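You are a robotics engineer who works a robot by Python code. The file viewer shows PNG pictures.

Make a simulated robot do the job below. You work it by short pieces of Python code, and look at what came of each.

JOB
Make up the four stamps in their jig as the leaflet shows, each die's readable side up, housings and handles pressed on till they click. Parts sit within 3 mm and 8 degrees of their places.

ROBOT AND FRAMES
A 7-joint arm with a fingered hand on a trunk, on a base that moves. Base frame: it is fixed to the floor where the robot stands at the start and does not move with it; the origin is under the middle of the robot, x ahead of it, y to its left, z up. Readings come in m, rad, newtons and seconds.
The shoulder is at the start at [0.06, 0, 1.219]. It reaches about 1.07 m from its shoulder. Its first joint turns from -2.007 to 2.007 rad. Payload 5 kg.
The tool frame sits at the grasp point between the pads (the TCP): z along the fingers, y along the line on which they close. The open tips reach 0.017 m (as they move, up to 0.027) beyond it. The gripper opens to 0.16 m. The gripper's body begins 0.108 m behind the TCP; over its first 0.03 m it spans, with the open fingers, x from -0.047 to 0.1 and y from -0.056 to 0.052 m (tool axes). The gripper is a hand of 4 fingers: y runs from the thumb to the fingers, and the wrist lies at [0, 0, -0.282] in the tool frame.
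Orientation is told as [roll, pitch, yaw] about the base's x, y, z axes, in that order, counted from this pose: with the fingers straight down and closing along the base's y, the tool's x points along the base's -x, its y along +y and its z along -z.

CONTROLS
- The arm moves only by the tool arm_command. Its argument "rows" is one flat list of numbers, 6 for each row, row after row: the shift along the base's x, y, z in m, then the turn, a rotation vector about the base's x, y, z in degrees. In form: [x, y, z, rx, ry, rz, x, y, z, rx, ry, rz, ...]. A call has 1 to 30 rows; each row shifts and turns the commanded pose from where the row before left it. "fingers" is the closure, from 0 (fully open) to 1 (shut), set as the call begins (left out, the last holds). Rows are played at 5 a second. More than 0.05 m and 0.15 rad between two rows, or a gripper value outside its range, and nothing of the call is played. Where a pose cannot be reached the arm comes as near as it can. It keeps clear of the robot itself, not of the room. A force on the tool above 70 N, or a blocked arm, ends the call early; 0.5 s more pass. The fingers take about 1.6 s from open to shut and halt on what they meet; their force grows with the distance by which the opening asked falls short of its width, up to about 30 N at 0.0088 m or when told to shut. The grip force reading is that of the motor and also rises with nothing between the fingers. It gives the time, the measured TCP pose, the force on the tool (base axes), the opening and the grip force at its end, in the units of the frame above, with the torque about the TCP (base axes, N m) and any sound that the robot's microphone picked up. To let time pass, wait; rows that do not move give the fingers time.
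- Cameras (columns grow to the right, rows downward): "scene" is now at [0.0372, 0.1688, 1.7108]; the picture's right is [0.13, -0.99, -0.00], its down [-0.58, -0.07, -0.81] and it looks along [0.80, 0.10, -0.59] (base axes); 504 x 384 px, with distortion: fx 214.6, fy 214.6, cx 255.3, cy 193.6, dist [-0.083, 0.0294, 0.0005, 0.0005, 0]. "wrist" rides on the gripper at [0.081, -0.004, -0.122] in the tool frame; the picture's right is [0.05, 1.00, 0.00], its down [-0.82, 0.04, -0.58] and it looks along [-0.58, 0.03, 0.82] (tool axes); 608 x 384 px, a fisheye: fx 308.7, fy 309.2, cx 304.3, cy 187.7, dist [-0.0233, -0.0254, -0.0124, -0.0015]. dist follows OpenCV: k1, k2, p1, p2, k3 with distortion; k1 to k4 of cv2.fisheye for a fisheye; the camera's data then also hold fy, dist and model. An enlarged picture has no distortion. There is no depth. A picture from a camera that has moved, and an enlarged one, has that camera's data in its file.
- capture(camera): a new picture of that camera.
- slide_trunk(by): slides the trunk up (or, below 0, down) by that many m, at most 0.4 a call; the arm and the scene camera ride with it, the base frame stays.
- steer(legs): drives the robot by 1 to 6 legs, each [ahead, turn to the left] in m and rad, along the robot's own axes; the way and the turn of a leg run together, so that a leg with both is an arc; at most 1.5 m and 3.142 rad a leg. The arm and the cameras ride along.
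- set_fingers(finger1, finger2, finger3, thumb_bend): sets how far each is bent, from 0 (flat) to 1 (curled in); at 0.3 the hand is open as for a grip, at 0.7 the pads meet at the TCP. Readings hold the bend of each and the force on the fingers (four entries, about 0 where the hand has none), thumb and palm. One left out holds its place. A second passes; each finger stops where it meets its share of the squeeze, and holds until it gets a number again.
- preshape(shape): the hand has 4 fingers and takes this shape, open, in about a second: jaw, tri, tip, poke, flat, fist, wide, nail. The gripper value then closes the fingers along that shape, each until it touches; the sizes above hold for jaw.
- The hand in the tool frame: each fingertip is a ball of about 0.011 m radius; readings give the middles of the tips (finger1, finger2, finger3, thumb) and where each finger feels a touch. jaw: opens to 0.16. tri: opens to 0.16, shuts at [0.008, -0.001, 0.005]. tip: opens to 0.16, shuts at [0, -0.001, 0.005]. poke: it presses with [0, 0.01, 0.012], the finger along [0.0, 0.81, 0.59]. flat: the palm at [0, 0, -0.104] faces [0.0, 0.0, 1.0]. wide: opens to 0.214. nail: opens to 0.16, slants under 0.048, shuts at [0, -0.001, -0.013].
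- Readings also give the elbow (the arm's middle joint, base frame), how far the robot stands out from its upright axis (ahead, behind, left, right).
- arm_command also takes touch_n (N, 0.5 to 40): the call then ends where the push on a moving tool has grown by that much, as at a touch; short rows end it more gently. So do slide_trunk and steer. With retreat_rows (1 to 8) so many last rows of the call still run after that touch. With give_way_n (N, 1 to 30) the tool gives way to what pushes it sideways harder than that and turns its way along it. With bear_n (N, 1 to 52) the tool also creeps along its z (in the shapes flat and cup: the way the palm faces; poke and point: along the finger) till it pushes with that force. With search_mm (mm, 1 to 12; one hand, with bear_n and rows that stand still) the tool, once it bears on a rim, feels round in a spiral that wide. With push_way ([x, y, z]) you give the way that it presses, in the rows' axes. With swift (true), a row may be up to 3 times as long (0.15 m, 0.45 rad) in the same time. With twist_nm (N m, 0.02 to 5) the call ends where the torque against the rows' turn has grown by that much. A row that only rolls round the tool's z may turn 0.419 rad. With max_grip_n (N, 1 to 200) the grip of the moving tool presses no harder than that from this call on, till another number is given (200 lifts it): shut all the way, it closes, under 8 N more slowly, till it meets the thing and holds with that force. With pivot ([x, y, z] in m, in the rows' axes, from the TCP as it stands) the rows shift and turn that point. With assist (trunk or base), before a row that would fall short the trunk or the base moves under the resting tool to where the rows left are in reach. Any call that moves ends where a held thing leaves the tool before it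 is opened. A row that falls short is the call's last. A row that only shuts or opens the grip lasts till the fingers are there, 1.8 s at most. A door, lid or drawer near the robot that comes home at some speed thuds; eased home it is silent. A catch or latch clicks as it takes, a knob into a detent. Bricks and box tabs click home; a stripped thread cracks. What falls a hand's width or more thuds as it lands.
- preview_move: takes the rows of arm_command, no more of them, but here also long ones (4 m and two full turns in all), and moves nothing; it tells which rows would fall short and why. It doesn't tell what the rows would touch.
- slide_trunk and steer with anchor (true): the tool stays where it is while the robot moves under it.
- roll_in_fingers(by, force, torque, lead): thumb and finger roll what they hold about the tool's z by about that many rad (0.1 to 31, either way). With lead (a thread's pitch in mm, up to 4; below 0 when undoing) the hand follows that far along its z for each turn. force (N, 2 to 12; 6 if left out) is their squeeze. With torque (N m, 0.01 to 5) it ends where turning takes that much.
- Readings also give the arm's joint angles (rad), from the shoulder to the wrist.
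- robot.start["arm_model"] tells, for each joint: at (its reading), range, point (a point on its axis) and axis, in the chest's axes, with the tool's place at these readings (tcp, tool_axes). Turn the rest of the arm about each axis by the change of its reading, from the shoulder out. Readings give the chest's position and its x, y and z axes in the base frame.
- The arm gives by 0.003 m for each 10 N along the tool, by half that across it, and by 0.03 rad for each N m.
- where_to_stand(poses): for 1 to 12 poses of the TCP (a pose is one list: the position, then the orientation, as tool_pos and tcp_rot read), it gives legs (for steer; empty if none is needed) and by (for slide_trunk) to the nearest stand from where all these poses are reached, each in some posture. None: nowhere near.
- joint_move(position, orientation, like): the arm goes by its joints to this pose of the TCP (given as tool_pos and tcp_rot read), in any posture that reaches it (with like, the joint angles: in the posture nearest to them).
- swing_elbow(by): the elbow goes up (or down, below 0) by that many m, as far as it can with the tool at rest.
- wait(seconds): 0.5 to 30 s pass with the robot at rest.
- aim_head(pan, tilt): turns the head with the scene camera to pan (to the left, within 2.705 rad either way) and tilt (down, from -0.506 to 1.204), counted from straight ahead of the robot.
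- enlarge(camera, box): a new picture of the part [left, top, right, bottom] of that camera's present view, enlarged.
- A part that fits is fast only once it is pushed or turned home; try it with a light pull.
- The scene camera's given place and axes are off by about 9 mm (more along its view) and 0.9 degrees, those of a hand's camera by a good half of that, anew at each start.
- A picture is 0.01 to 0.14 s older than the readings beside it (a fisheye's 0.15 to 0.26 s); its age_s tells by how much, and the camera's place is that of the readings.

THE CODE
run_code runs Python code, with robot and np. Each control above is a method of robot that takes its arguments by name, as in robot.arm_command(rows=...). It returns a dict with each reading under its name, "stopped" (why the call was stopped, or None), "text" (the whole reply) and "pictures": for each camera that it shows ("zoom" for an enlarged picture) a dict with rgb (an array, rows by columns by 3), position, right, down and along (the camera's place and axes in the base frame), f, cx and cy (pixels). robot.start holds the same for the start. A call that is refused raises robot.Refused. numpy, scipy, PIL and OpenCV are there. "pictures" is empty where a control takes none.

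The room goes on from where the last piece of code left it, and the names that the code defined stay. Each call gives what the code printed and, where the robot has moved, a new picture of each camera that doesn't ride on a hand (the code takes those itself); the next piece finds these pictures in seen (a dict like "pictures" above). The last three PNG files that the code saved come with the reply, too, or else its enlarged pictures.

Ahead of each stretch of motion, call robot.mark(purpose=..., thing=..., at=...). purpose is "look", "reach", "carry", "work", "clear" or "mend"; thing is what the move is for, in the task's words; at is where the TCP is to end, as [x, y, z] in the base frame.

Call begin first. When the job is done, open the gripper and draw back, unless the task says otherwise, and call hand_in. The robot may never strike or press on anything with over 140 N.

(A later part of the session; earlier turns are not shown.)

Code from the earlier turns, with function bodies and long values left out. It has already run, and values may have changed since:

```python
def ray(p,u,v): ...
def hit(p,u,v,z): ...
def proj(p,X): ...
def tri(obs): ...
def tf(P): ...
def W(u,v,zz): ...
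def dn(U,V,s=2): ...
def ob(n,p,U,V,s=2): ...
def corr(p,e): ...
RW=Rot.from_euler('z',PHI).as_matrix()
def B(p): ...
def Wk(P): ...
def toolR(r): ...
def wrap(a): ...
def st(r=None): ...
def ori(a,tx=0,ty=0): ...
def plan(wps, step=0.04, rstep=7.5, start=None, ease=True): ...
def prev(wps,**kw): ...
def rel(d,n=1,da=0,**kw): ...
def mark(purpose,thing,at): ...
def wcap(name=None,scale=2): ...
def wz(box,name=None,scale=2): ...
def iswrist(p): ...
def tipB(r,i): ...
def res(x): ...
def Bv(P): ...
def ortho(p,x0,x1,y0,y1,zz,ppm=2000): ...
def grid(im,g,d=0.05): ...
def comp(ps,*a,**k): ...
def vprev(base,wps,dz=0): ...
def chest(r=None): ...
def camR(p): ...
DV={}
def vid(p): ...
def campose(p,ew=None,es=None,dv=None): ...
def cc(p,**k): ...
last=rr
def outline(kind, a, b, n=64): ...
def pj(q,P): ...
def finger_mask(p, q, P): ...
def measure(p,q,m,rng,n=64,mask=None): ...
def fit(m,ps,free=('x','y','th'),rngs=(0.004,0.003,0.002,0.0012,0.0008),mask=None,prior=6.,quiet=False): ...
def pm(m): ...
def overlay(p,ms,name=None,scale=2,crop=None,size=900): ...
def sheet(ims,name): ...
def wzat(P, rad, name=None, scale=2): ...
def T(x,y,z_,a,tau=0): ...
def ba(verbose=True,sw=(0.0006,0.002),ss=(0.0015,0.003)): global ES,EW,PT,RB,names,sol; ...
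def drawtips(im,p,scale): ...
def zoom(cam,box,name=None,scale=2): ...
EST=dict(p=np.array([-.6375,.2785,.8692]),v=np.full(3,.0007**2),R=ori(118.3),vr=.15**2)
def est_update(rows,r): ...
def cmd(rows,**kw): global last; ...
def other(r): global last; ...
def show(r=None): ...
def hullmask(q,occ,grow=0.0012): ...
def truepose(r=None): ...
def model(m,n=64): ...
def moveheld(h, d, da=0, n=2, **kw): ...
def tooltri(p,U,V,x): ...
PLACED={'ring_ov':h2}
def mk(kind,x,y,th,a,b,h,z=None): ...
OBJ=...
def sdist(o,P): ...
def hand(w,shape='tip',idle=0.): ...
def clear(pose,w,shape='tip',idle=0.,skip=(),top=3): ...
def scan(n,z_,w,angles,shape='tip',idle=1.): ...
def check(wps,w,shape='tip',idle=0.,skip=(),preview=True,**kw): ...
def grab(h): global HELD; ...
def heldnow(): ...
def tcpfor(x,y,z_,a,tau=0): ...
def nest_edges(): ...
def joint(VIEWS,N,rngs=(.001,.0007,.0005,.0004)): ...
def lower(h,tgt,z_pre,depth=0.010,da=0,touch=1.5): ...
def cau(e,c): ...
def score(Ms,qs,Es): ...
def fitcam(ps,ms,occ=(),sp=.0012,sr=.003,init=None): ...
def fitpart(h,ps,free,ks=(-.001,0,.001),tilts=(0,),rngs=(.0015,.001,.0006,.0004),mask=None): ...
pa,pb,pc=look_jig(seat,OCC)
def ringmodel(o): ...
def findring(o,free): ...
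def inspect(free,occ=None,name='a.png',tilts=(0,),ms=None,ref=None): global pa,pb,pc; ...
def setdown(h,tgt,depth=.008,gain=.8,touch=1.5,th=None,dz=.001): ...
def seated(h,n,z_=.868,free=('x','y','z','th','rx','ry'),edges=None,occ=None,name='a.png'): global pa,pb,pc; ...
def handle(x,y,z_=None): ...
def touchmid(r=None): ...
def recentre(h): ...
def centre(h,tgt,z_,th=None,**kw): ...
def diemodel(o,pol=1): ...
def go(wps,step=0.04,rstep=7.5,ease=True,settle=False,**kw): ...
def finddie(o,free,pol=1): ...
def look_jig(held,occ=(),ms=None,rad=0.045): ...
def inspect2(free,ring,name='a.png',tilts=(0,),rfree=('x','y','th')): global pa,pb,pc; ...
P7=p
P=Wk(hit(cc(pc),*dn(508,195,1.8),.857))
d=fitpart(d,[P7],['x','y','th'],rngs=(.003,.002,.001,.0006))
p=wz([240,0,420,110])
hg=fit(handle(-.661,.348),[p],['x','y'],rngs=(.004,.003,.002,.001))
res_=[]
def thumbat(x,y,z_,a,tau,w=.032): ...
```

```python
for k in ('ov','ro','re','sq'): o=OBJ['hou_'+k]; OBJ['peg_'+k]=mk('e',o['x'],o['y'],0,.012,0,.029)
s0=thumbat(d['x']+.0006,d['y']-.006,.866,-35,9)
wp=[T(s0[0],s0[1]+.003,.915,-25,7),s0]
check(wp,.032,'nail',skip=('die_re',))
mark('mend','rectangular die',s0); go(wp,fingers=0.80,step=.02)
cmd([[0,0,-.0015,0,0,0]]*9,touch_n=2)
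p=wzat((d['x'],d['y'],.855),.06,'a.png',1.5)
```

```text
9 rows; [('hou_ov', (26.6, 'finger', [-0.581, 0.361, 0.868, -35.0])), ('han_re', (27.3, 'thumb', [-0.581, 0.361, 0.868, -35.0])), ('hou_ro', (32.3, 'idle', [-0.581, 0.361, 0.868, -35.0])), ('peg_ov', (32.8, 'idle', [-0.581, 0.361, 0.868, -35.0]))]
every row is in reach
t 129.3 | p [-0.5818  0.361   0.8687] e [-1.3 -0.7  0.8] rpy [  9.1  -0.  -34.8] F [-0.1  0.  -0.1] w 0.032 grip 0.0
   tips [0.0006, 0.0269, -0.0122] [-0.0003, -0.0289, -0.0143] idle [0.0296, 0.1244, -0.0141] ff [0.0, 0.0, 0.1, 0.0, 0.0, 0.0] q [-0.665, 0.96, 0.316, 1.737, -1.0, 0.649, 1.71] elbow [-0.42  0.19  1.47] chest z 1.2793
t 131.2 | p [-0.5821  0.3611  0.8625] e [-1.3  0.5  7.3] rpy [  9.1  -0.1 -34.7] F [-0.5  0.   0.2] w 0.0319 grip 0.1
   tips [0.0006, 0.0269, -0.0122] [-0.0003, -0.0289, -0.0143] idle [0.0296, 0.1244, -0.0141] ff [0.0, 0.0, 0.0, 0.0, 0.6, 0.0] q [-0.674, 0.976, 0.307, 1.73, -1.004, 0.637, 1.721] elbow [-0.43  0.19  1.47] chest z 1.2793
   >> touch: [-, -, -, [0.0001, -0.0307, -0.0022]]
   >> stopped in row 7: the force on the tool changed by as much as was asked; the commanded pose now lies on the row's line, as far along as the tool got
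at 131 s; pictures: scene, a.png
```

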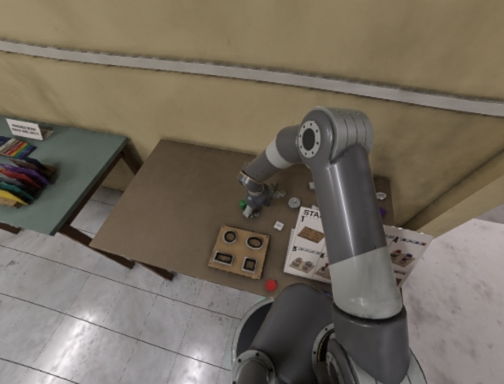

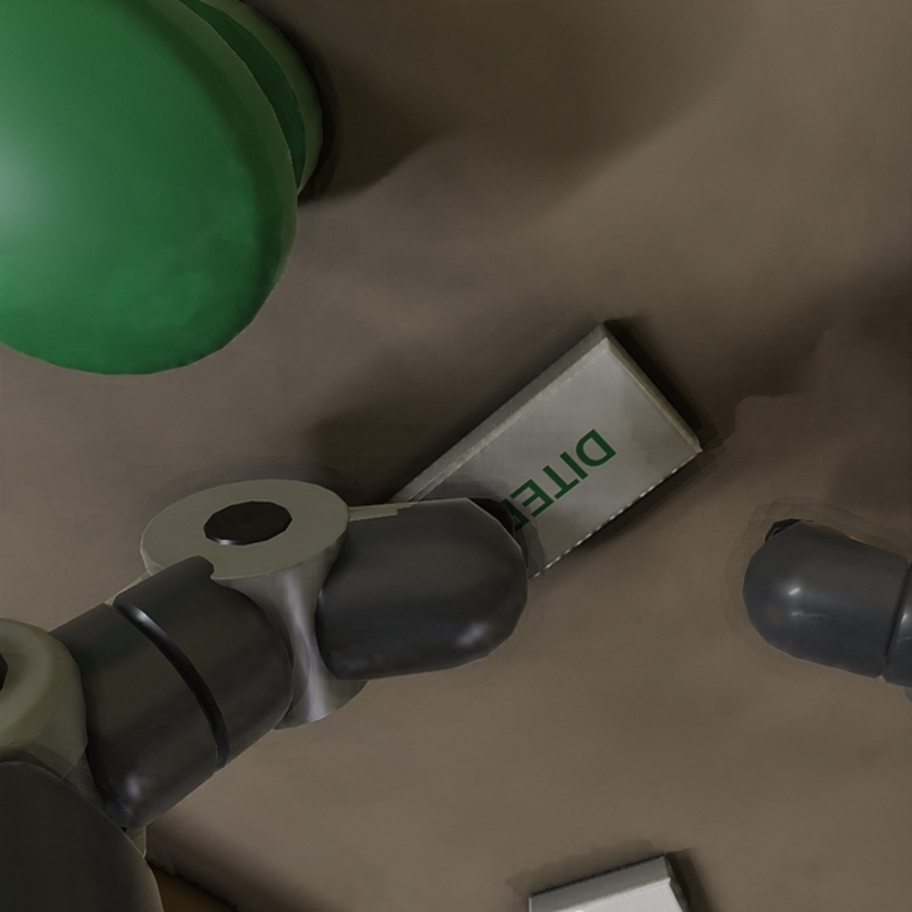

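```python
mark('mend','rectangular die',(-.561,.322,.862))
cmd([[0]*6]+[np.r_[RW@np.array([.021,-.039,0])/8,0,0,0]]*8,bear_n=2,push_way=[0,0,-1])
p=wzat((-.575,.308,.855),.06,'a.png',1.5)
```

```text
t 133.4 | p [-0.5614  0.3222  0.8605] e [-1.3  0.4 -3.9] rpy [  9.1  -0.1 -34.7] F [ 0.7  0.2 -0.1] w 0.0317 grip 0.1
   tips [0.0006, 0.0269, -0.0122] [0.0, -0.0285, -0.0138] idle [0.0296, 0.1244, -0.0141] ff [0.0, 0.0, 0.0, 0.0, 0.1, 0.0] q [-0.709, 0.916, 0.257, 1.878, -1.026, 0.527, 1.852] elbow [-0.43  0.18  1.48] chest z 1.2793
at 133 s; pictures: scene, a.png
```

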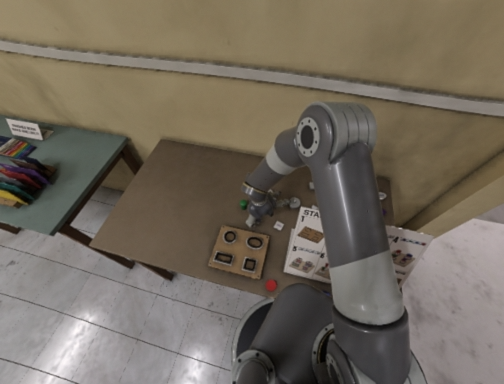

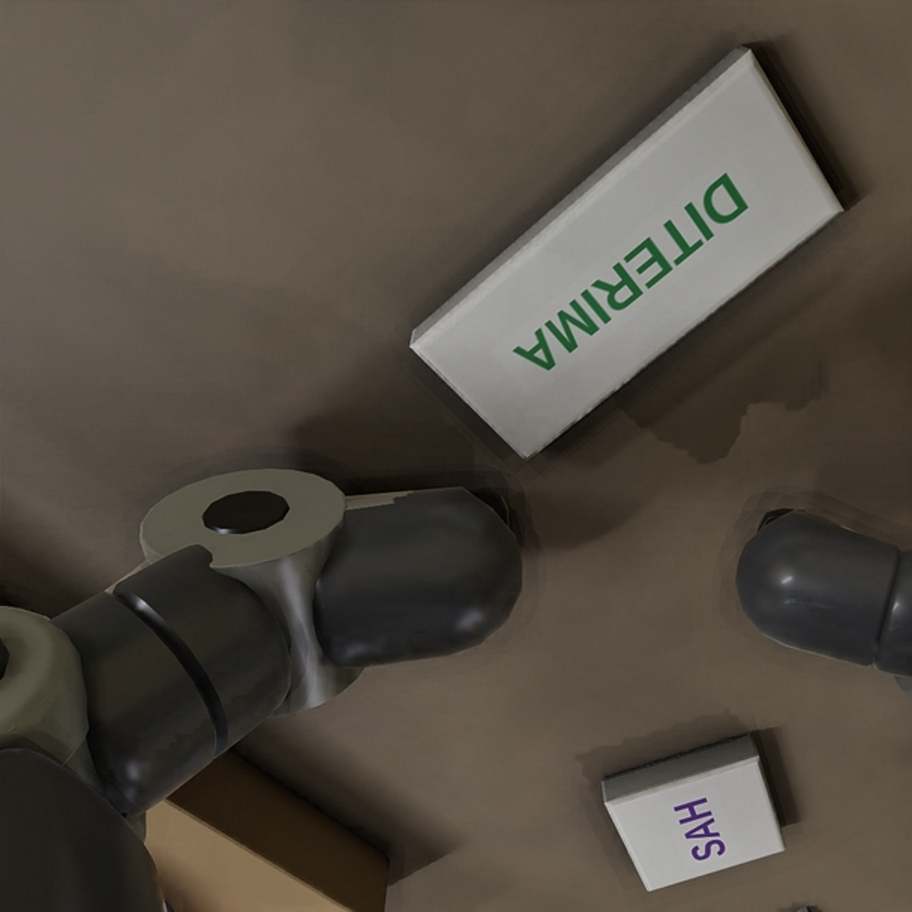

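```python
p=wzat((-.59,.34,.855),.06); d=fitpart(d,[p],['x','y','th'],rngs=(.005,.003,.002,.001,.0006)); OBJ['die_re'].update(x=d['x'],y=d['y'],th=d['th'])
def thumbball(x,y,z_,a,tau):
    t=T(0,0,0,a,tau); c=np.array([x,y,z_])-ori(*t[3:]).apply([0,-.0287,.014]); return T(*c,a,tau)
p0,R_=st(); print('thumb ball',p0+R_.apply([0,-.0287,.014]))
u_=np.array([np.cos(np.radians(d['th'])),np.sin(np.radians(d['th']))]); nrm=np.array([-u_[1],u_[0]]); c=np.array([d['x'],d['y']])
b0=c+.021*u_-(.012+.011+.005)*nrm; b1=b0+.0245*(np.array([np.cos(np.radians(d['th']+105)),np.sin(np.radians(d['th']+105))]))
print(b0,b1)
wp=[thumbball(-.60,.296,.867,-35,9),thumbball(b0[0]-.002,b0[1]-.02,.866,-35,9),thumbball(*b0,.8635,-35,9)]
check(wp,.032,'nail',step=.012); print(clear(thumbball(*b1,.8635,-35,9),.032,'nail',skip=('die_re',)))
for th in (-65,-60,-55,-50): print(th,clear(T(d['x']+.007,d['y']+.002,.849,th,2),.032,'nail',0,skip=('die_re',),top=2))
```

```text
{'x': -595.29, 'y': 341.36, 'z': 850.0, 'th': -84.84, 'rx': 0.0, 'ry': 0.0} scores [43, 43, 48]
thumb ball [-0.5789  0.2971  0.8698]
[-0.6213  0.3179] [-0.5983  0.3264]
8 rows; [('die_re', (0.7, 'finger', [-0.604, 0.342, 0.854, -35.0])), ('peg_ov', (2.6, 'idle', [-0.605, 0.332, 0.855, -35.0])), ('hou_ov', (8.5, 'idle', [-0.604, 0.343, 0.854, -35.0])), ('hou_ro', (16.8, 'idle', [-0.561, 0.322, 0.861, -34.719]))]
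every row is in reach
[(12.2, 'hou_ov', 'idle'), (19.8, 'hou_ro', 'idle'), (20.0, 'peg_ov', 'idle')]
-65 [(3.2, 'han_re', 'thumb'), (12.9, 'hou_ro', 'idle')]
-60 [(9.1, 'han_re', 'thumb'), (13.5, 'hou_ro', 'idle')]
-55 [(7.7, 'hou_ro', 'idle'), (14.9, 'han_re', 'thumb')]
-50 [(5.0, 'hou_ro', 'idle'), (9.5, 'hou_ov', 'idle')]
at 133 s; pictures: scene, 311_zoom.png
```

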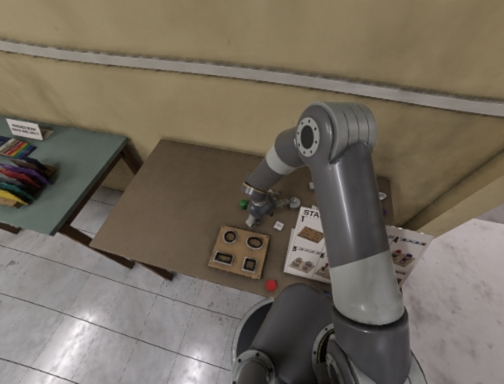

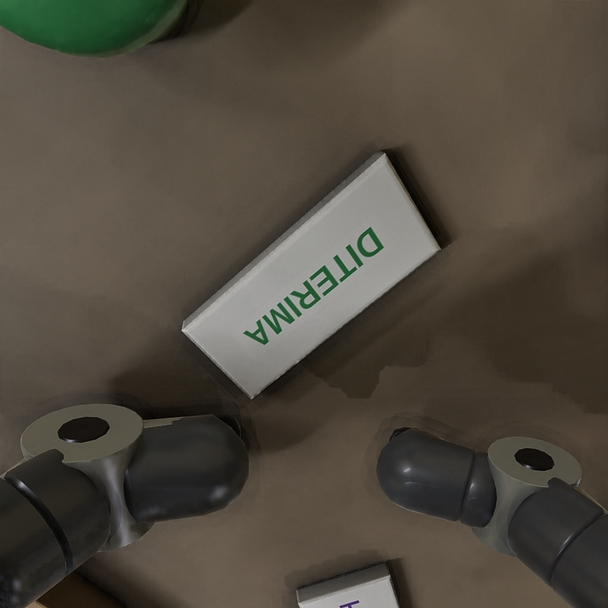

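```python
A,TAU=-48,11
wp=[thumbball(-.60,.296,.868,-39,9.7),thumbball(b0[0]-.002,b0[1]-.018,.866,-45,10.7),thumbball(*b0,.8635,A,TAU)]
check(wp,.032,'nail',step=.012,rstep=3); e=thumbball(*b1,.8635,A,TAU); print(clear(e,.032,'nail',skip=('die_re',)))
mark('mend','rectangular die',e)
go(wp,step=.012,rstep=3,touch_n=4)
if not last['stopped']: go([e],step=.004,touch_n=6,settle=True)
p=wzat((-.588,.342,.855),.06,'a.png',1.5)
```

```text
8 rows; [('die_re', (3.1, 'finger', [-0.599, 0.336, 0.856, -47.742])), ('hou_ov', (16.0, 'idle', [-0.6, 0.335, 0.856, -47.564])), ('hou_ro', (16.8, 'idle', [-0.561, 0.322, 0.861, -34.719])), ('han_re', (20.7, 'thumb', [-0.598, 0.339, 0.855, -48.0]))]
every row is in reach
[(15.1, 'hou_ro', 'idle'), (21.6, 'peg_ro', 'idle'), (27.0, 'han_re', 'thumb')]
t 136.3 | p [-0.5985  0.3386  0.8548] e [-0.4  0.3 -1.2] rpy [ 10.9  -0.  -47.9] F [-0.9 -0.5  1.9] w 0.0321 grip 0.0
   tips [0.0006, 0.0269, -0.0122] [-0.0001, -0.0295, -0.0141] idle [0.0296, 0.1244, -0.0141] ff [0.0, 0.0, 0.0, 0.0, 2.6, 0.0] q [-0.792, 0.984, 0.239, 1.719, -0.941, 0.66, 1.963] elbow [-0.46  0.17  1.46] chest z 1.2793
   >> touch: [-, -, -, [-0.0003, -0.0297, -0.0021]]
t 138.8 | p [-0.5757  0.3471  0.855 ] e [-1.5  0.2 -0.9] rpy [ 11.  -0. -48.] F [0.4 0.3 0.9] w 0.0317 grip 0.1
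   tips [0.0006, 0.0269, -0.0122] [0.0002, -0.0279, -0.0136] idle [0.0296, 0.1244, -0.0141] ff [0.0, 0.1, 0.0, 0.0, 0.3, 0.1] q [-0.761, 0.974, 0.225, 1.742, -0.942, 0.634, 1.946] elbow [-0.46  0.18  1.46] chest z 1.2793
   >> mean force: [-0.05, -0.01, 0.46]
   >> touch: [-, -, -, [0.0002, -0.031, -0.0023]]
at 139 s; pictures: scene, a.png
```

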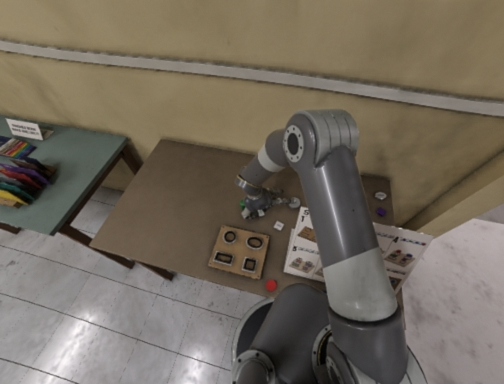

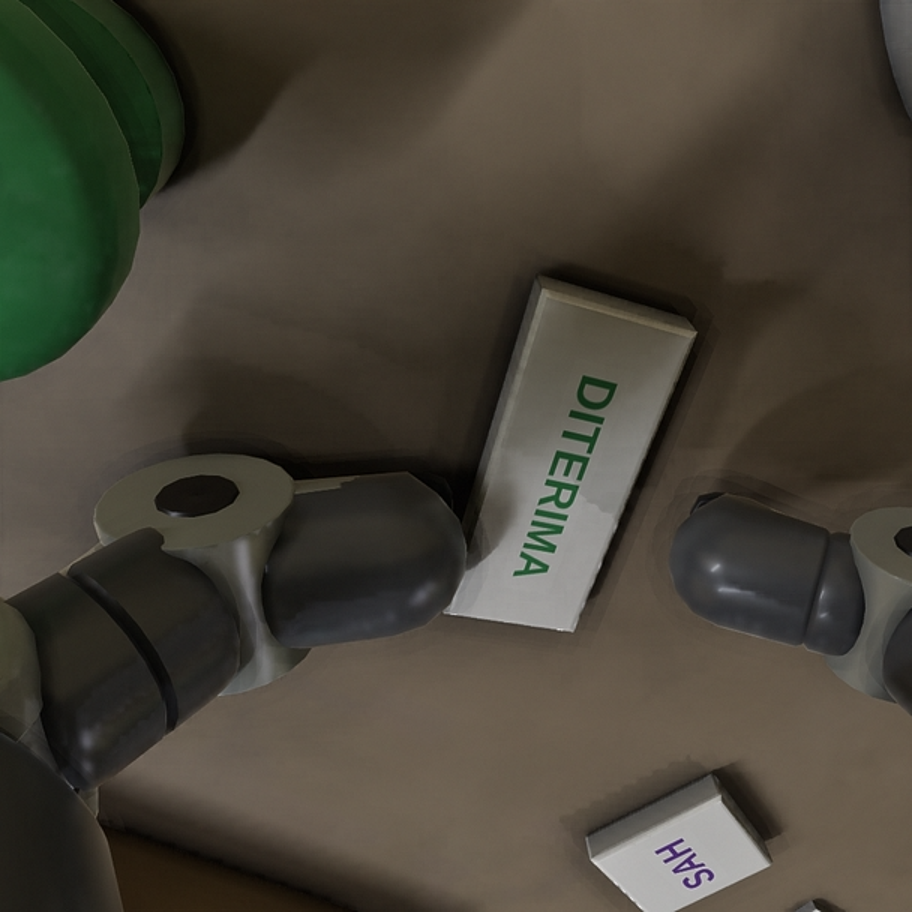

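```python
d2=dict(d,x=-.583,y=.343,th=-62)
d2=fit(d2,[p],['x','y','th'],rngs=(.007,.005,.003,.002,.001,.0006)); overlay(p,[d2],'a.png',scale=1.3)
OBJ['die_re'].update(x=d2['x'],y=d2['y'],th=d2['th'])
print(clear(T(d2['x'],d2['y'],.849,d2['th'],1.5),.032,'nail',0,skip=('die_re',)),clear(T(d2['x'],d2['y'],.849,d2['th'],1.5),.024,'nail',.3,skip=('die_re',)))
```

```text
{'x': -582.32, 'y': 350.1, 'th': -64.3, 'a': 58.1, 'b': 24.1, 'h': 6.8, 'z': 850.0, 'rx': np.float64(0.0), 'ry': np.float64(0.0), 'n': 63, 'med': 0.24}
[(-0.2, 'han_re', 'thumb'), (8.4, 'hou_ro', 'idle'), (30.4, 'peg_ro', 'idle')] [(-0.1, 'han_re', 'thumb'), (14.6, 'hou_ro', 'idle'), (29.1, 'hou_ov', 'idle')]
at 139 s; pictures: a.png
```

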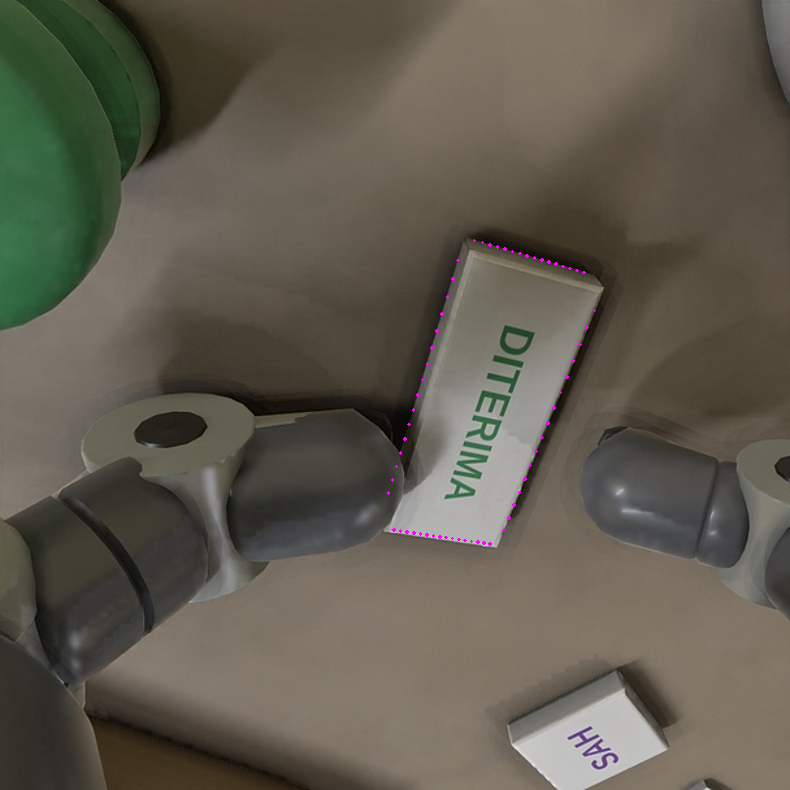

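```python
for dx,dy,th in [(.005,-.002,-60),(.007,-.002,-57),(.005,-.004,-58),(.003,0,-56),(.004,-.006,-62),(.008,-.004,-62)]:
    print(dx,dy,th,clear(T(d2['x']+dx,d2['y']+dy,.849,th,1.5),.032,'nail',0,skip=('die_re',),top=2))
p0,R_=st(); print('thumb ball',p0+R_.apply([0,-.0287,.014]))
```

```text
0.005 -0.002 -60 [(3.7, 'hou_ro', 'idle'), (9.2, 'han_re', 'thumb')]
0.007 -0.002 -57 [(-1.9, 'hou_ro', 'idle'), (13.9, 'han_re', 'thumb')]
0.005 -0.004 -58 [(2.3, 'hou_ro', 'idle'), (13.4, 'han_re', 'thumb')]
0.003 0 -56 [(-2.5, 'hou_ro', 'idle'), (11.3, 'han_re', 'thumb')]
0.004 -0.006 -62 [(7.4, 'hou_ro', 'idle'), (9.8, 'han_re', 'thumb')]
0.008 -0.004 -62 [(3.7, 'hou_ro', 'idle'), (9.8, 'han_re', 'thumb')]
thumb ball [-0.5986  0.3264  0.8633]
at 139 s; pictures: none, as the robot has not moved
```

```python
th=d2['th']; u_=np.array([np.cos(np.radians(th)),np.sin(np.radians(th))]); c=np.array([d2['x'],d2['y']])+.006*u_
wp=[T(-.579,.344,.859,-55,7),T(*c,.856,th,1.5)]
check(wp,.032,'nail',step=.006,rstep=4,preview=False)
mark('mend','rectangular die',(*c,.849)); go(wp,step=.006,rstep=4,settle=True)
p=wzat((*c,.855),.06); d3=fitpart(d2,[p],['x','y','th'],rngs=(.003,.002,.001,.0006)); overlay(p,[d3],'a.png',scale=1.3); wcap('b.png');
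```

```text
6 rows; [('die_re', (1.0, 'thumb', [-0.576, 0.347, 0.855, -47.949])), ('hou_ro', (6.3, 'idle', [-0.58, 0.345, 0.856, -64.296])), ('han_re', (6.4, 'thumb', [-0.58, 0.345, 0.856, -64.296])), ('peg_ro', (21.7, 'idle', [-0.576, 0.347, 0.855, -47.949]))]
t 140.5 | p [-0.58    0.3447  0.8559] e [-1.8  0.1 -0.4] rpy [  1.5  -0.  -64.3] F [ 0.  -0.4 -0.1] w 0.0316 grip 0.1
   tips [0.0006, 0.0269, -0.0122] [-0.0002, -0.0288, -0.0141] idle [0.0296, 0.1244, -0.0141] ff [0.0, 0.0, 0.1, 0.0, 0.0, 0.1] q [-0.606, 0.995, 0.335, 1.716, -0.789, 0.637, 1.997] elbow [-0.41  0.2   1.46] chest z 1.2787
   >> mean force: [0.1, 0.25, -0.11]
{'x': -583.32, 'y': 349.93, 'z': 850.0, 'th': -64.11, 'rx': 0.0, 'ry': 0.0} scores [36, 36, 36]
at 141 s; pictures: scene, a.png, b.png
```

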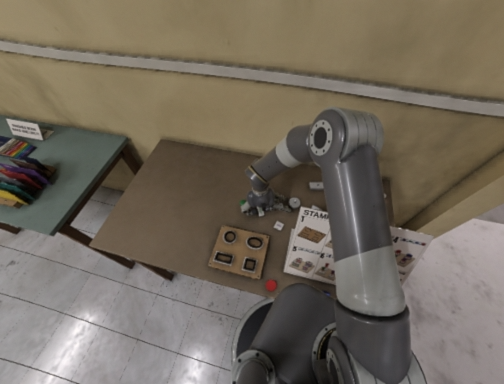

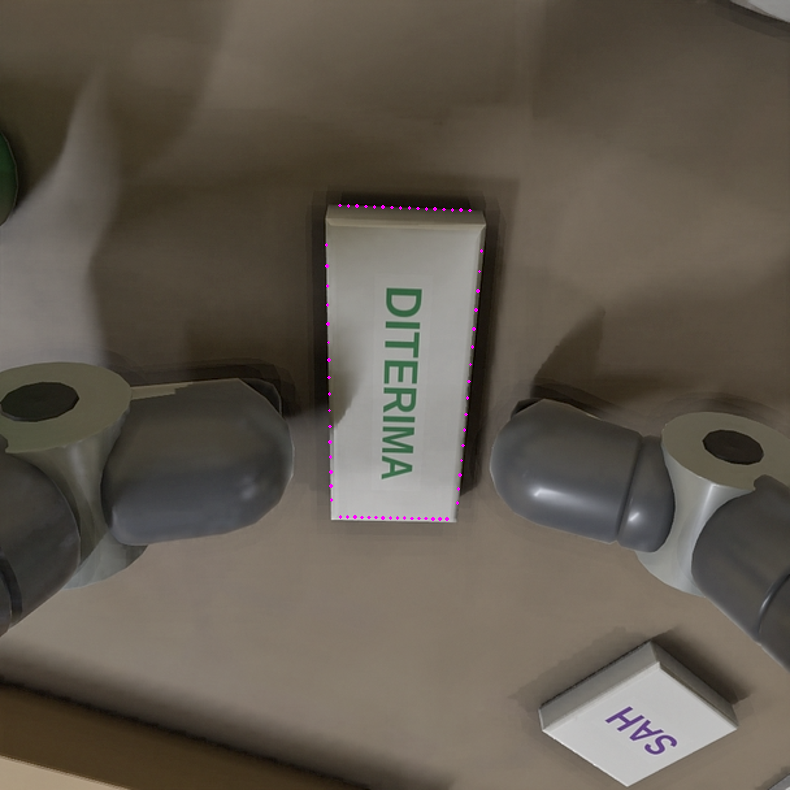

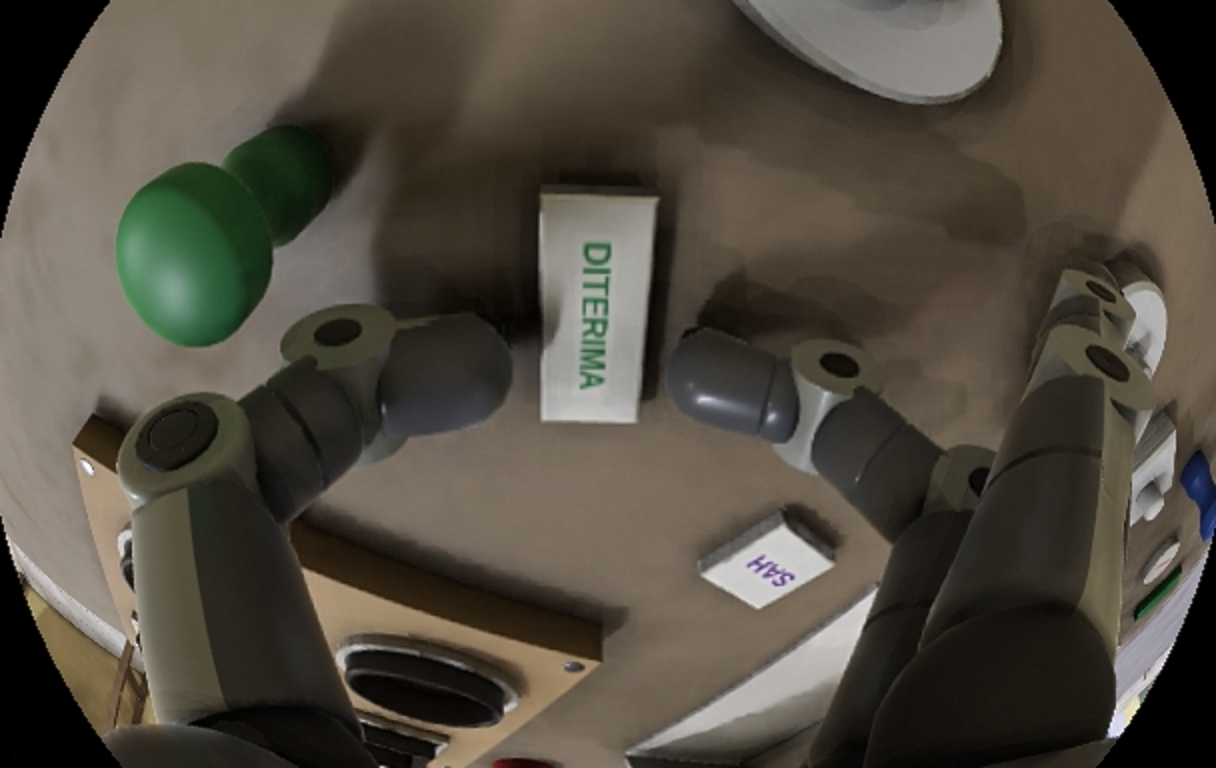

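```python
c=np.array([d3['x'],d3['y']])+.003*u_-.001*np.array([-u_[1],u_[0]])*-1
p0,_=st()
cmd([np.r_[RW@np.r_[c-p0[:2],-.002],0,0,0]]+[[0,0,-.0012,0,0,0]]*9,touch_n=4)
cmd([[0]*6],fingers=1.0,max_grip_n=4,bear_n=4,push_way=[0,0,-1]); print(last['fingertips'])
p=wzat((*c,.855),.045); g2=fitpart(d3,[p],['x','y','z','th'],rngs=(.004,.003,.002,.001,.0006)); overlay(p,[g2],'a.png',scale=1.5);
```

```text
t 142.6 | p [-0.5819  0.3485  0.8492] e [-1.4  0.9  6.1] rpy [  1.6  -0.1 -64.2] F [-0.9  1.1  2.5] w 0.0317 grip 0.1
   tips [0.0006, 0.0269, -0.0122] [0.0003, -0.028, -0.0136] idle [0.0296, 0.1244, -0.0141] ff [0.1, 0.0, 0.0, 0.0, 2.1, 0.0] q [-0.607, 1.011, 0.333, 1.698, -0.787, 0.637, 1.991] elbow [-0.41  0.2   1.45] chest z 1.2787
   >> touch: [-, -, -, [0.0002, -0.0291, -0.0022]]
   >> stopped in row 8: the force on the tool changed by as much as was asked; the commanded pose now lies on the row's line, as far along as the tool got
t 144.4 | p [-0.5813  0.3484  0.8489] e [ 1.6 -0.1 -0.5] rpy [  1.7  -0.1 -64.2] F [0.6 1.6 5.4] w 0.0177 grip 3.6
   tips [-0.0004, 0.0179, -0.0113] [0.0004, -0.0226, -0.0134] idle [0.0297, 0.1154, -0.0062] ff [0.4, 3.4, 3.3, 0.0, 5.3, 0.0] q [-0.618, 1.011, 0.323, 1.695, -0.791, 0.642, 1.998] elbow [-0.41  0.2   1.45] chest z 1.2787
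   >> touch: [[0.0298, 0.1143, 0.0045], [0.0001, 0.0099, -0.0081], [-0.0301, 0.1108, 0.0043], [0.0002, -0.0168, -0.0065]]
[[0.0297, 0.1154, -0.0062], [-0.0004, 0.0179, -0.0113], [-0.0298, 0.111, -0.0046], [0.0004, -0.0226, -0.0134]]
{'x': -585.49, 'y': 350.46, 'z': 850.89, 'th': -64.51, 'rx': 0.0, 'ry': 0.0} scores [47, 47, 47]
at 144 s; pictures: scene, a.png
```

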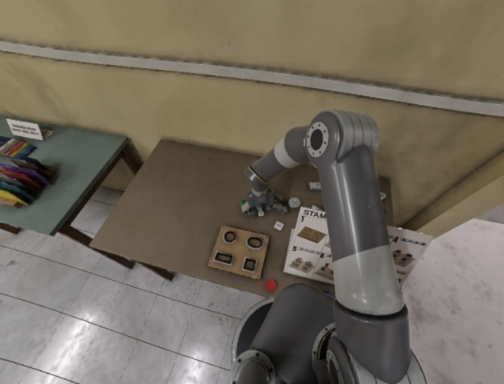

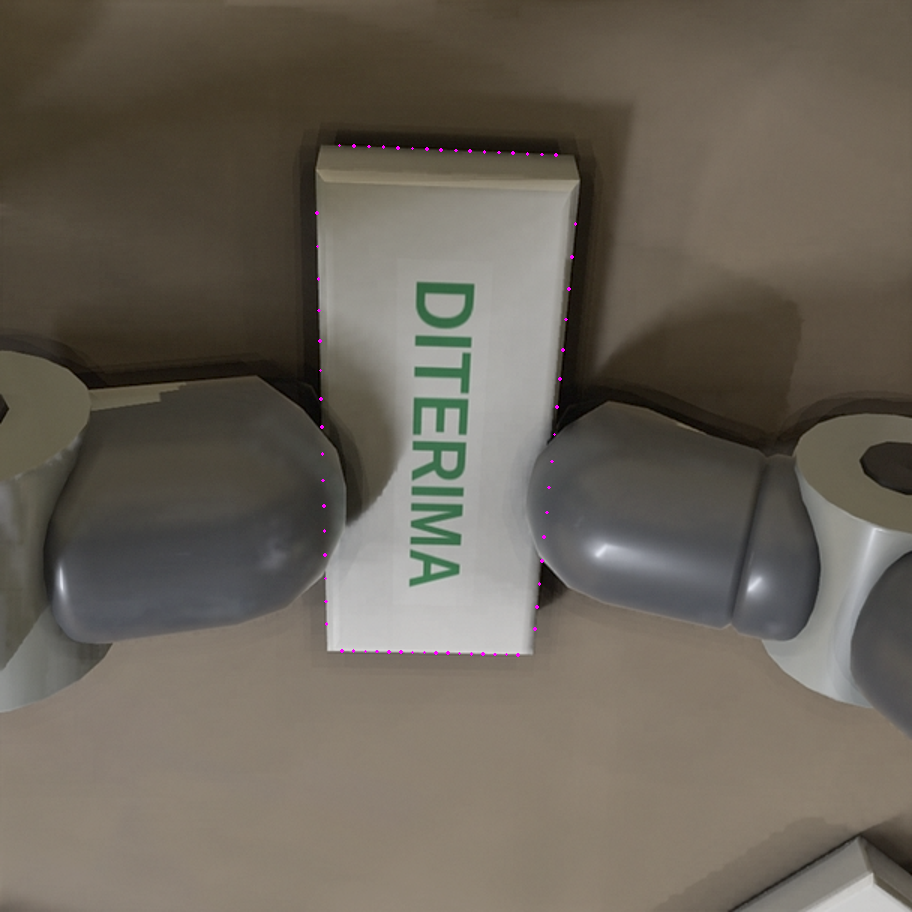

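```python
import inspect as _ins, types
names=[k for k,v in globals().items() if isinstance(v,types.FunctionType)]
print(names)
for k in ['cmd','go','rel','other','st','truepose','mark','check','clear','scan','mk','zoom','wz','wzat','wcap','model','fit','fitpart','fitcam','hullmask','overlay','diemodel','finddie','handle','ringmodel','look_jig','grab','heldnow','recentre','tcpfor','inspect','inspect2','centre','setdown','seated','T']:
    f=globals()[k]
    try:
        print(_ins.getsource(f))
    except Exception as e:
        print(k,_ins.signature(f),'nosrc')
wcap('w.png')
st()
```

```text
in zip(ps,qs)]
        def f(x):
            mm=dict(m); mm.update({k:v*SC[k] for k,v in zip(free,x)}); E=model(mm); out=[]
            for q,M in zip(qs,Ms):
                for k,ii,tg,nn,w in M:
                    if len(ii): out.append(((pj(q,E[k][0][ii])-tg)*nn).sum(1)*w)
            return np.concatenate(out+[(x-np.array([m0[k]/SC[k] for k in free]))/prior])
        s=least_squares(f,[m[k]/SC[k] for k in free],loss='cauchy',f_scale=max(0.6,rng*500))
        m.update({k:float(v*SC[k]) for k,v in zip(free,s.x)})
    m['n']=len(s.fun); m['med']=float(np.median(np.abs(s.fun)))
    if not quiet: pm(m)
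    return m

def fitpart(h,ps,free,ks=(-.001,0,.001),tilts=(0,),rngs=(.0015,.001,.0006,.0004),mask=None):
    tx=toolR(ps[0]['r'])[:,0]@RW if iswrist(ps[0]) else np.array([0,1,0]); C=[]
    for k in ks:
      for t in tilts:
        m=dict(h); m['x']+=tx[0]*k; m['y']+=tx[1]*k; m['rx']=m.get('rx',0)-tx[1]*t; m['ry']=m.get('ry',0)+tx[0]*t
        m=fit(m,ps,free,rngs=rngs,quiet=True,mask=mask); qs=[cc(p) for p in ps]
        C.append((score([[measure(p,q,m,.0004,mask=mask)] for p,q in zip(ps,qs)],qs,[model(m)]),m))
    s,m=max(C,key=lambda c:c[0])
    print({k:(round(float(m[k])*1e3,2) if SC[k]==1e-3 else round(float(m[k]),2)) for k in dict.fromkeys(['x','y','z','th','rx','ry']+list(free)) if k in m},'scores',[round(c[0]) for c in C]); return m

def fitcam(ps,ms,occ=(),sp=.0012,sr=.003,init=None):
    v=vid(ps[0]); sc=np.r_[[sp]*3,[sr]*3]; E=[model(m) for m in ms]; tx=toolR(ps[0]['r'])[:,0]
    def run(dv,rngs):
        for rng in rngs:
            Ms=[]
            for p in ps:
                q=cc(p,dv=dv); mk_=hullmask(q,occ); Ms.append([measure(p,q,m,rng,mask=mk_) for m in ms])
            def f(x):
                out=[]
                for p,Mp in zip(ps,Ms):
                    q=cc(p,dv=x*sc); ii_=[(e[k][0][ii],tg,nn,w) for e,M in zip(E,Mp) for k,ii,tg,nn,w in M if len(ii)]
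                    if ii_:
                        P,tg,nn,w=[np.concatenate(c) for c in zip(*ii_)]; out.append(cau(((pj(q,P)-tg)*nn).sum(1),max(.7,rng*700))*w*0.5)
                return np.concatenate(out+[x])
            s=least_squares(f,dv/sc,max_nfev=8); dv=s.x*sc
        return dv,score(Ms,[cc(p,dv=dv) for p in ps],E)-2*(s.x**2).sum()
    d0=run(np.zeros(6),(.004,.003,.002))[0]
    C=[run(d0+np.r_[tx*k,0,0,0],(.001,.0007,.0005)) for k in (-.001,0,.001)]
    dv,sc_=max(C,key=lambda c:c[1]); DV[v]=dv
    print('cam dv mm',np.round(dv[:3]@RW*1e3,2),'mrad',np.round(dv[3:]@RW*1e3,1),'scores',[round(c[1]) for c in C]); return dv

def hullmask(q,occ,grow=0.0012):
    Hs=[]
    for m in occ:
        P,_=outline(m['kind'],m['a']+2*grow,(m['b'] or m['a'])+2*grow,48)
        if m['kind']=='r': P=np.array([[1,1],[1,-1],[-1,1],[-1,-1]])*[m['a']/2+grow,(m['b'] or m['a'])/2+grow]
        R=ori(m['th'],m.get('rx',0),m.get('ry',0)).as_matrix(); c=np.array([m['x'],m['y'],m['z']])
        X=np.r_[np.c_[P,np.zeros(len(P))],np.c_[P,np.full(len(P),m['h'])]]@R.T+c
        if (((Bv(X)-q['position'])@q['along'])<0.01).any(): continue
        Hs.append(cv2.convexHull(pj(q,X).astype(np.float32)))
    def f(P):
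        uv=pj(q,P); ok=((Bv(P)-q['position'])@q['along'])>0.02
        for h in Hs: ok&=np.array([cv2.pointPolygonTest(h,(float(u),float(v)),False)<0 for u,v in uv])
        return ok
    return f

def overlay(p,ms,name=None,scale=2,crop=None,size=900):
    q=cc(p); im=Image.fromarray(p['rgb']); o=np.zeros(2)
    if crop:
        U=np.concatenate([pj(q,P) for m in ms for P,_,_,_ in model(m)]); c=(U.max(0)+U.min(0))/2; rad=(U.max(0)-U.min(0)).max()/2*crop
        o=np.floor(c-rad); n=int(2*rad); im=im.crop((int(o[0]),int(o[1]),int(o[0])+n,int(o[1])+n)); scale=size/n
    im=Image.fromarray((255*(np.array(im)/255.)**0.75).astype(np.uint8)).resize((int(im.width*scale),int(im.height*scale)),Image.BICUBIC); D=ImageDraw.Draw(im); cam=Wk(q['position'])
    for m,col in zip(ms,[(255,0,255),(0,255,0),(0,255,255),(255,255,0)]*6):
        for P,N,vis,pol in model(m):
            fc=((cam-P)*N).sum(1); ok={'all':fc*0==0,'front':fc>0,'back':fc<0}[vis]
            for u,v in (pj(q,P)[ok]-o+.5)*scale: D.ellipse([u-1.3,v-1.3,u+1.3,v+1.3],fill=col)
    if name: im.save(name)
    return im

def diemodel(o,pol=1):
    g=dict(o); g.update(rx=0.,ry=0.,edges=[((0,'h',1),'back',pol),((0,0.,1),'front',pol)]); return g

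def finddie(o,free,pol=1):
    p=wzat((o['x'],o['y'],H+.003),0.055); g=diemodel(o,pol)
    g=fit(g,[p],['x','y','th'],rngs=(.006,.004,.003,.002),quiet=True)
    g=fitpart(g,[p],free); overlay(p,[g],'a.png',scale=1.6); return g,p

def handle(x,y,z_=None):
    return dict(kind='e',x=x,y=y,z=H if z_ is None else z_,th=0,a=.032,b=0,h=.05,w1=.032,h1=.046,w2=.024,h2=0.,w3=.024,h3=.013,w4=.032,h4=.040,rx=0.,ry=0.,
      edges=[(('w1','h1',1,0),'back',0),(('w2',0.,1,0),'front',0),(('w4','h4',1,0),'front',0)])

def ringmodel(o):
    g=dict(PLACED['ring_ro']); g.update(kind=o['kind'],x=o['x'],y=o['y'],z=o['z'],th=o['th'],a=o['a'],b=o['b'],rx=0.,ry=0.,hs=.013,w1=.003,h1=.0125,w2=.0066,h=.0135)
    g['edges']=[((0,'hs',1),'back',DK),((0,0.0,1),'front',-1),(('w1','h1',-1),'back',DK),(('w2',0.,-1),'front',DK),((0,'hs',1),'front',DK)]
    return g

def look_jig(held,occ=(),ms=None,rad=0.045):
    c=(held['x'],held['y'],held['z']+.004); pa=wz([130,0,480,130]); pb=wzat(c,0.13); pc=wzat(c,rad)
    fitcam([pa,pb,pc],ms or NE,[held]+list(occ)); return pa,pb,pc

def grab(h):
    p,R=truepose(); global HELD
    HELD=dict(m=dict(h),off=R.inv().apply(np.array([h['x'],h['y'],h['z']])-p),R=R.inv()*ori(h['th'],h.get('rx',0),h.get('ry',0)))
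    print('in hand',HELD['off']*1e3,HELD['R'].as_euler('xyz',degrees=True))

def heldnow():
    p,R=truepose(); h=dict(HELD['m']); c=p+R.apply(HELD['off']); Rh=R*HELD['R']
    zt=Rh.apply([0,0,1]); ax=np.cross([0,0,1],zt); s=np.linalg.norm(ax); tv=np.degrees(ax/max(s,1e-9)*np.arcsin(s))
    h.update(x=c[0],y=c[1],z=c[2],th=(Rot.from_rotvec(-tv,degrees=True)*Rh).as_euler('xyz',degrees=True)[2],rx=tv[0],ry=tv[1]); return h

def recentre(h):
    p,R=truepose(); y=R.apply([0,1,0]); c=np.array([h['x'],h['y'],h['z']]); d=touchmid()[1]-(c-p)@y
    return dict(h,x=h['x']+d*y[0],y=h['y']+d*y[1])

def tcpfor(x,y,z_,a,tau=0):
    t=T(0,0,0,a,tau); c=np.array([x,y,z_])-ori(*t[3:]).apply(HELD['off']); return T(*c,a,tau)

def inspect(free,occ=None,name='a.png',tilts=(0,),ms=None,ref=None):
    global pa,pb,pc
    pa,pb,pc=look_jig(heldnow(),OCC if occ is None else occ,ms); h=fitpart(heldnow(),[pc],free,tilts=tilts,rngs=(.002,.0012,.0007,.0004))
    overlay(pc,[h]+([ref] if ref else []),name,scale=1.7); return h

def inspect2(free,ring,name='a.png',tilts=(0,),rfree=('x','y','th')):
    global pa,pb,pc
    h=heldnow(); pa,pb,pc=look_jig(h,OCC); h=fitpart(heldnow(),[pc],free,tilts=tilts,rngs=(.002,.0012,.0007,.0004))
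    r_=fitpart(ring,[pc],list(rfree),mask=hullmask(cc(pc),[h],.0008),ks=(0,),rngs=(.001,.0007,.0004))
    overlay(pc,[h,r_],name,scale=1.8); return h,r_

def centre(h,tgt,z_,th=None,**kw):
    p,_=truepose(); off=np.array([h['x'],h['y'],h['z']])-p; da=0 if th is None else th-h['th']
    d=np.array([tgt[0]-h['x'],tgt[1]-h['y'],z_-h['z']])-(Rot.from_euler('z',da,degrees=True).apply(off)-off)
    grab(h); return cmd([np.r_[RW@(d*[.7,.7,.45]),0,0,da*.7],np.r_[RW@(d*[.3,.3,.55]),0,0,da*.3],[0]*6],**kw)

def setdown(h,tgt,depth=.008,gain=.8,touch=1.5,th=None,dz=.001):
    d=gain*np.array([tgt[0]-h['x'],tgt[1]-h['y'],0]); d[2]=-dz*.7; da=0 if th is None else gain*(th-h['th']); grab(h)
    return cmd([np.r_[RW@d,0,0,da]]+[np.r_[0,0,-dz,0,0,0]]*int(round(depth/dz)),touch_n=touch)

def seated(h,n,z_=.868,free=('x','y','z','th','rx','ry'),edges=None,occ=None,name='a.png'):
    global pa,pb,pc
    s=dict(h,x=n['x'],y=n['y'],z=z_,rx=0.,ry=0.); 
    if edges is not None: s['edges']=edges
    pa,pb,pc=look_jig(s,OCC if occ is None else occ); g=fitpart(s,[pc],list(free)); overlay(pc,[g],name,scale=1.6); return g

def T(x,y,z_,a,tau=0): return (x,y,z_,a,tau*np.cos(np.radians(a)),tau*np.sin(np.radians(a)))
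at 144 s; pictures: w.png
```

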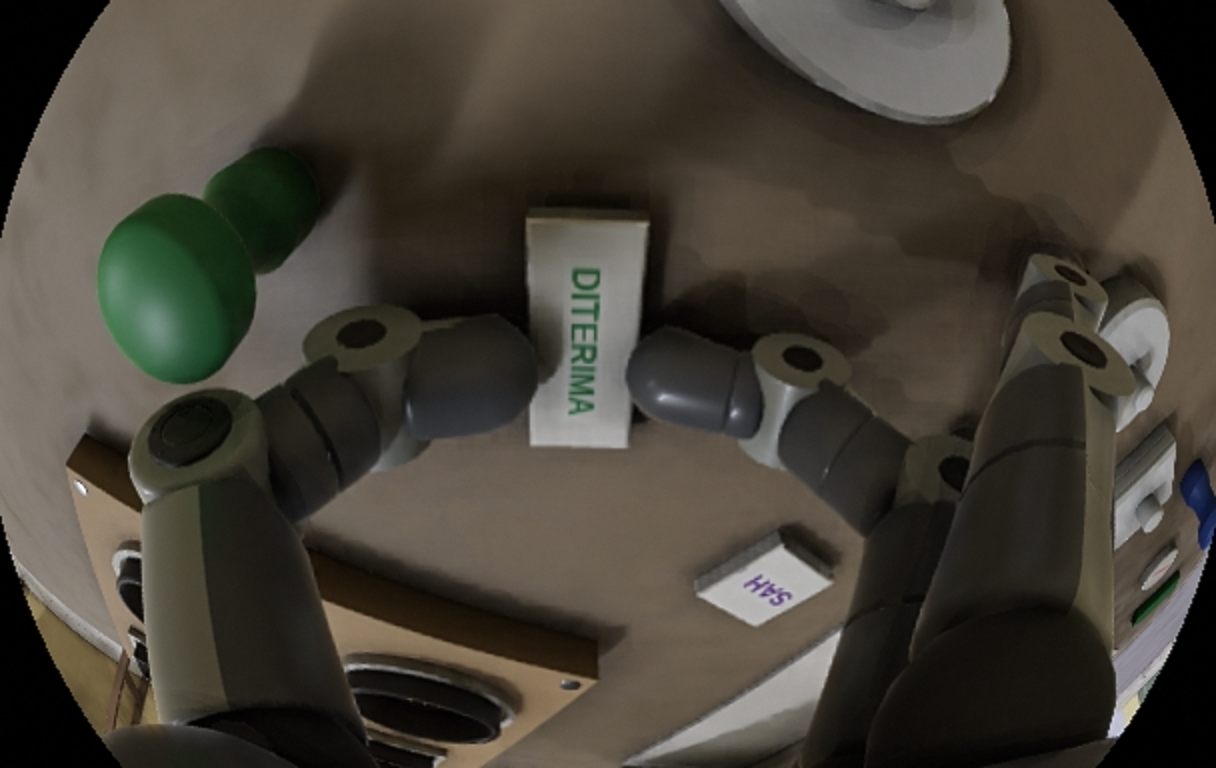

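```python
print(last['text'])
print(EST if 'EST' in globals() else None)
print(truepose()[0],truepose()[1].as_euler('xyz',degrees=True))
```

```text
time_s: 144.4
tool_pos: [1.2782, 0.2873, 0.8487]
tcp_rot: [0.04, -0.002, 2.48]
ft_force: [0.2, -1.7, 5.4]
ft_torque: [-0.23, 0.28, 0.08]
width: 0.0177
finger_force: 3.6
shape: nail
bend: [0.1, 0.71, 0.14, 0.55]
finger forces: [0.4, 3.4, 3.3, 0.0, 5.3, 0.0]
fingertips: [[0.0297, 0.1154, -0.0062], [-0.0004, 0.0179, -0.0113], [-0.0298, 0.111, -0.0046], [0.0004, -0.0226, -0.0134]]
touch: [[0.0298, 0.1143, 0.0045], [0.0001, 0.0099, -0.0081], [-0.0301, 0.1108, 0.0043], [0.0002, -0.0168, -0.0065]]
joint angles: [-0.618, 1.011, 0.323, 1.695, -0.791, 0.642, 1.998]
elbow: [1.061, 0.3436, 1.4503]
joints allow a turn about the tool's z of: [2.618, -5.236]
trunk travel left (down, up): [-0.888, 0.102]
robot x, y, heading: [0.8012, 0.6434, -1.417]
stands out: [0.544, 0.302, 0.505, 0.345]
chest position: [0.8027, 0.6464, 1.2787]
chest axes: [[0.151, -0.9885, 0.0001], [0.9885, 0.151, 0.0], [0.0, 0.0001, 1.0]]
head pan, tilt: [0.548, 1.0]
{'p': array([-0.5813,  0.3484,  0.8489]), 'v': array([0., 0., 0.]), 'R': Rotation.from_matrix(array([[ 0.4351,  0.8999, -0.0278],
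                            [-0.9004,  0.4349, -0.0121],
                            [ 0.0012,  0.0303,  0.9995]])), 'vr': np.float64(0.006618068237056806)}
[-0.5813  0.3484  0.8489] [  1.7366  -0.0669 -64.2074]
at 144 s; pictures: none, as the robot has not moved
```

```python
grab(g2); OBJ.pop('die_re',None)
n=PLACED['ring_re']
mark('carry','DITERIMA die',(n['x'],n['y'],.879))
other(robot.set_fingers(finger1=0,finger3=0))
print(last['bend'],last['fingertips'])
wcap('w.png')
```

```text
in hand [-3.6368 -2.7934  2.0424] [-1.737   0.0577 -0.3059]
t 145.3 | p [-0.5817  0.348   0.8492] e [-1.2 -1.2  0.9] rpy [  1.8  -0.1 -64.2] F [0.8 1.2 4.5] w 0.1276 grip 5.1
   tips [0.0004, 0.0181, -0.0118] [-0.0005, -0.0231, -0.0145] idle [0.0299, 0.1162, -0.0083] ff [0.2, 4.8, 0.1, 0.0, 5.8, 0.1] q [-0.611, 1.012, 0.328, 1.696, -0.789, 0.635, 1.995] elbow [-0.41  0.2   1.45] chest z 1.2787
   >> mean force: [0.0, -0.64, 5.31]
   >> touch: [[0.0304, 0.1159, 0.0027], [0.0005, 0.0107, -0.0079], -, [0.0004, -0.0156, -0.007]]
[0.09, 0.71, 0.09, 0.55] [[0.0299, 0.1162, -0.0083], [0.0004, 0.0181, -0.0118], [-0.0304, 0.117, -0.0093], [-0.0005, -0.0231, -0.0145]]
at 145 s; pictures: scene, w.png
```

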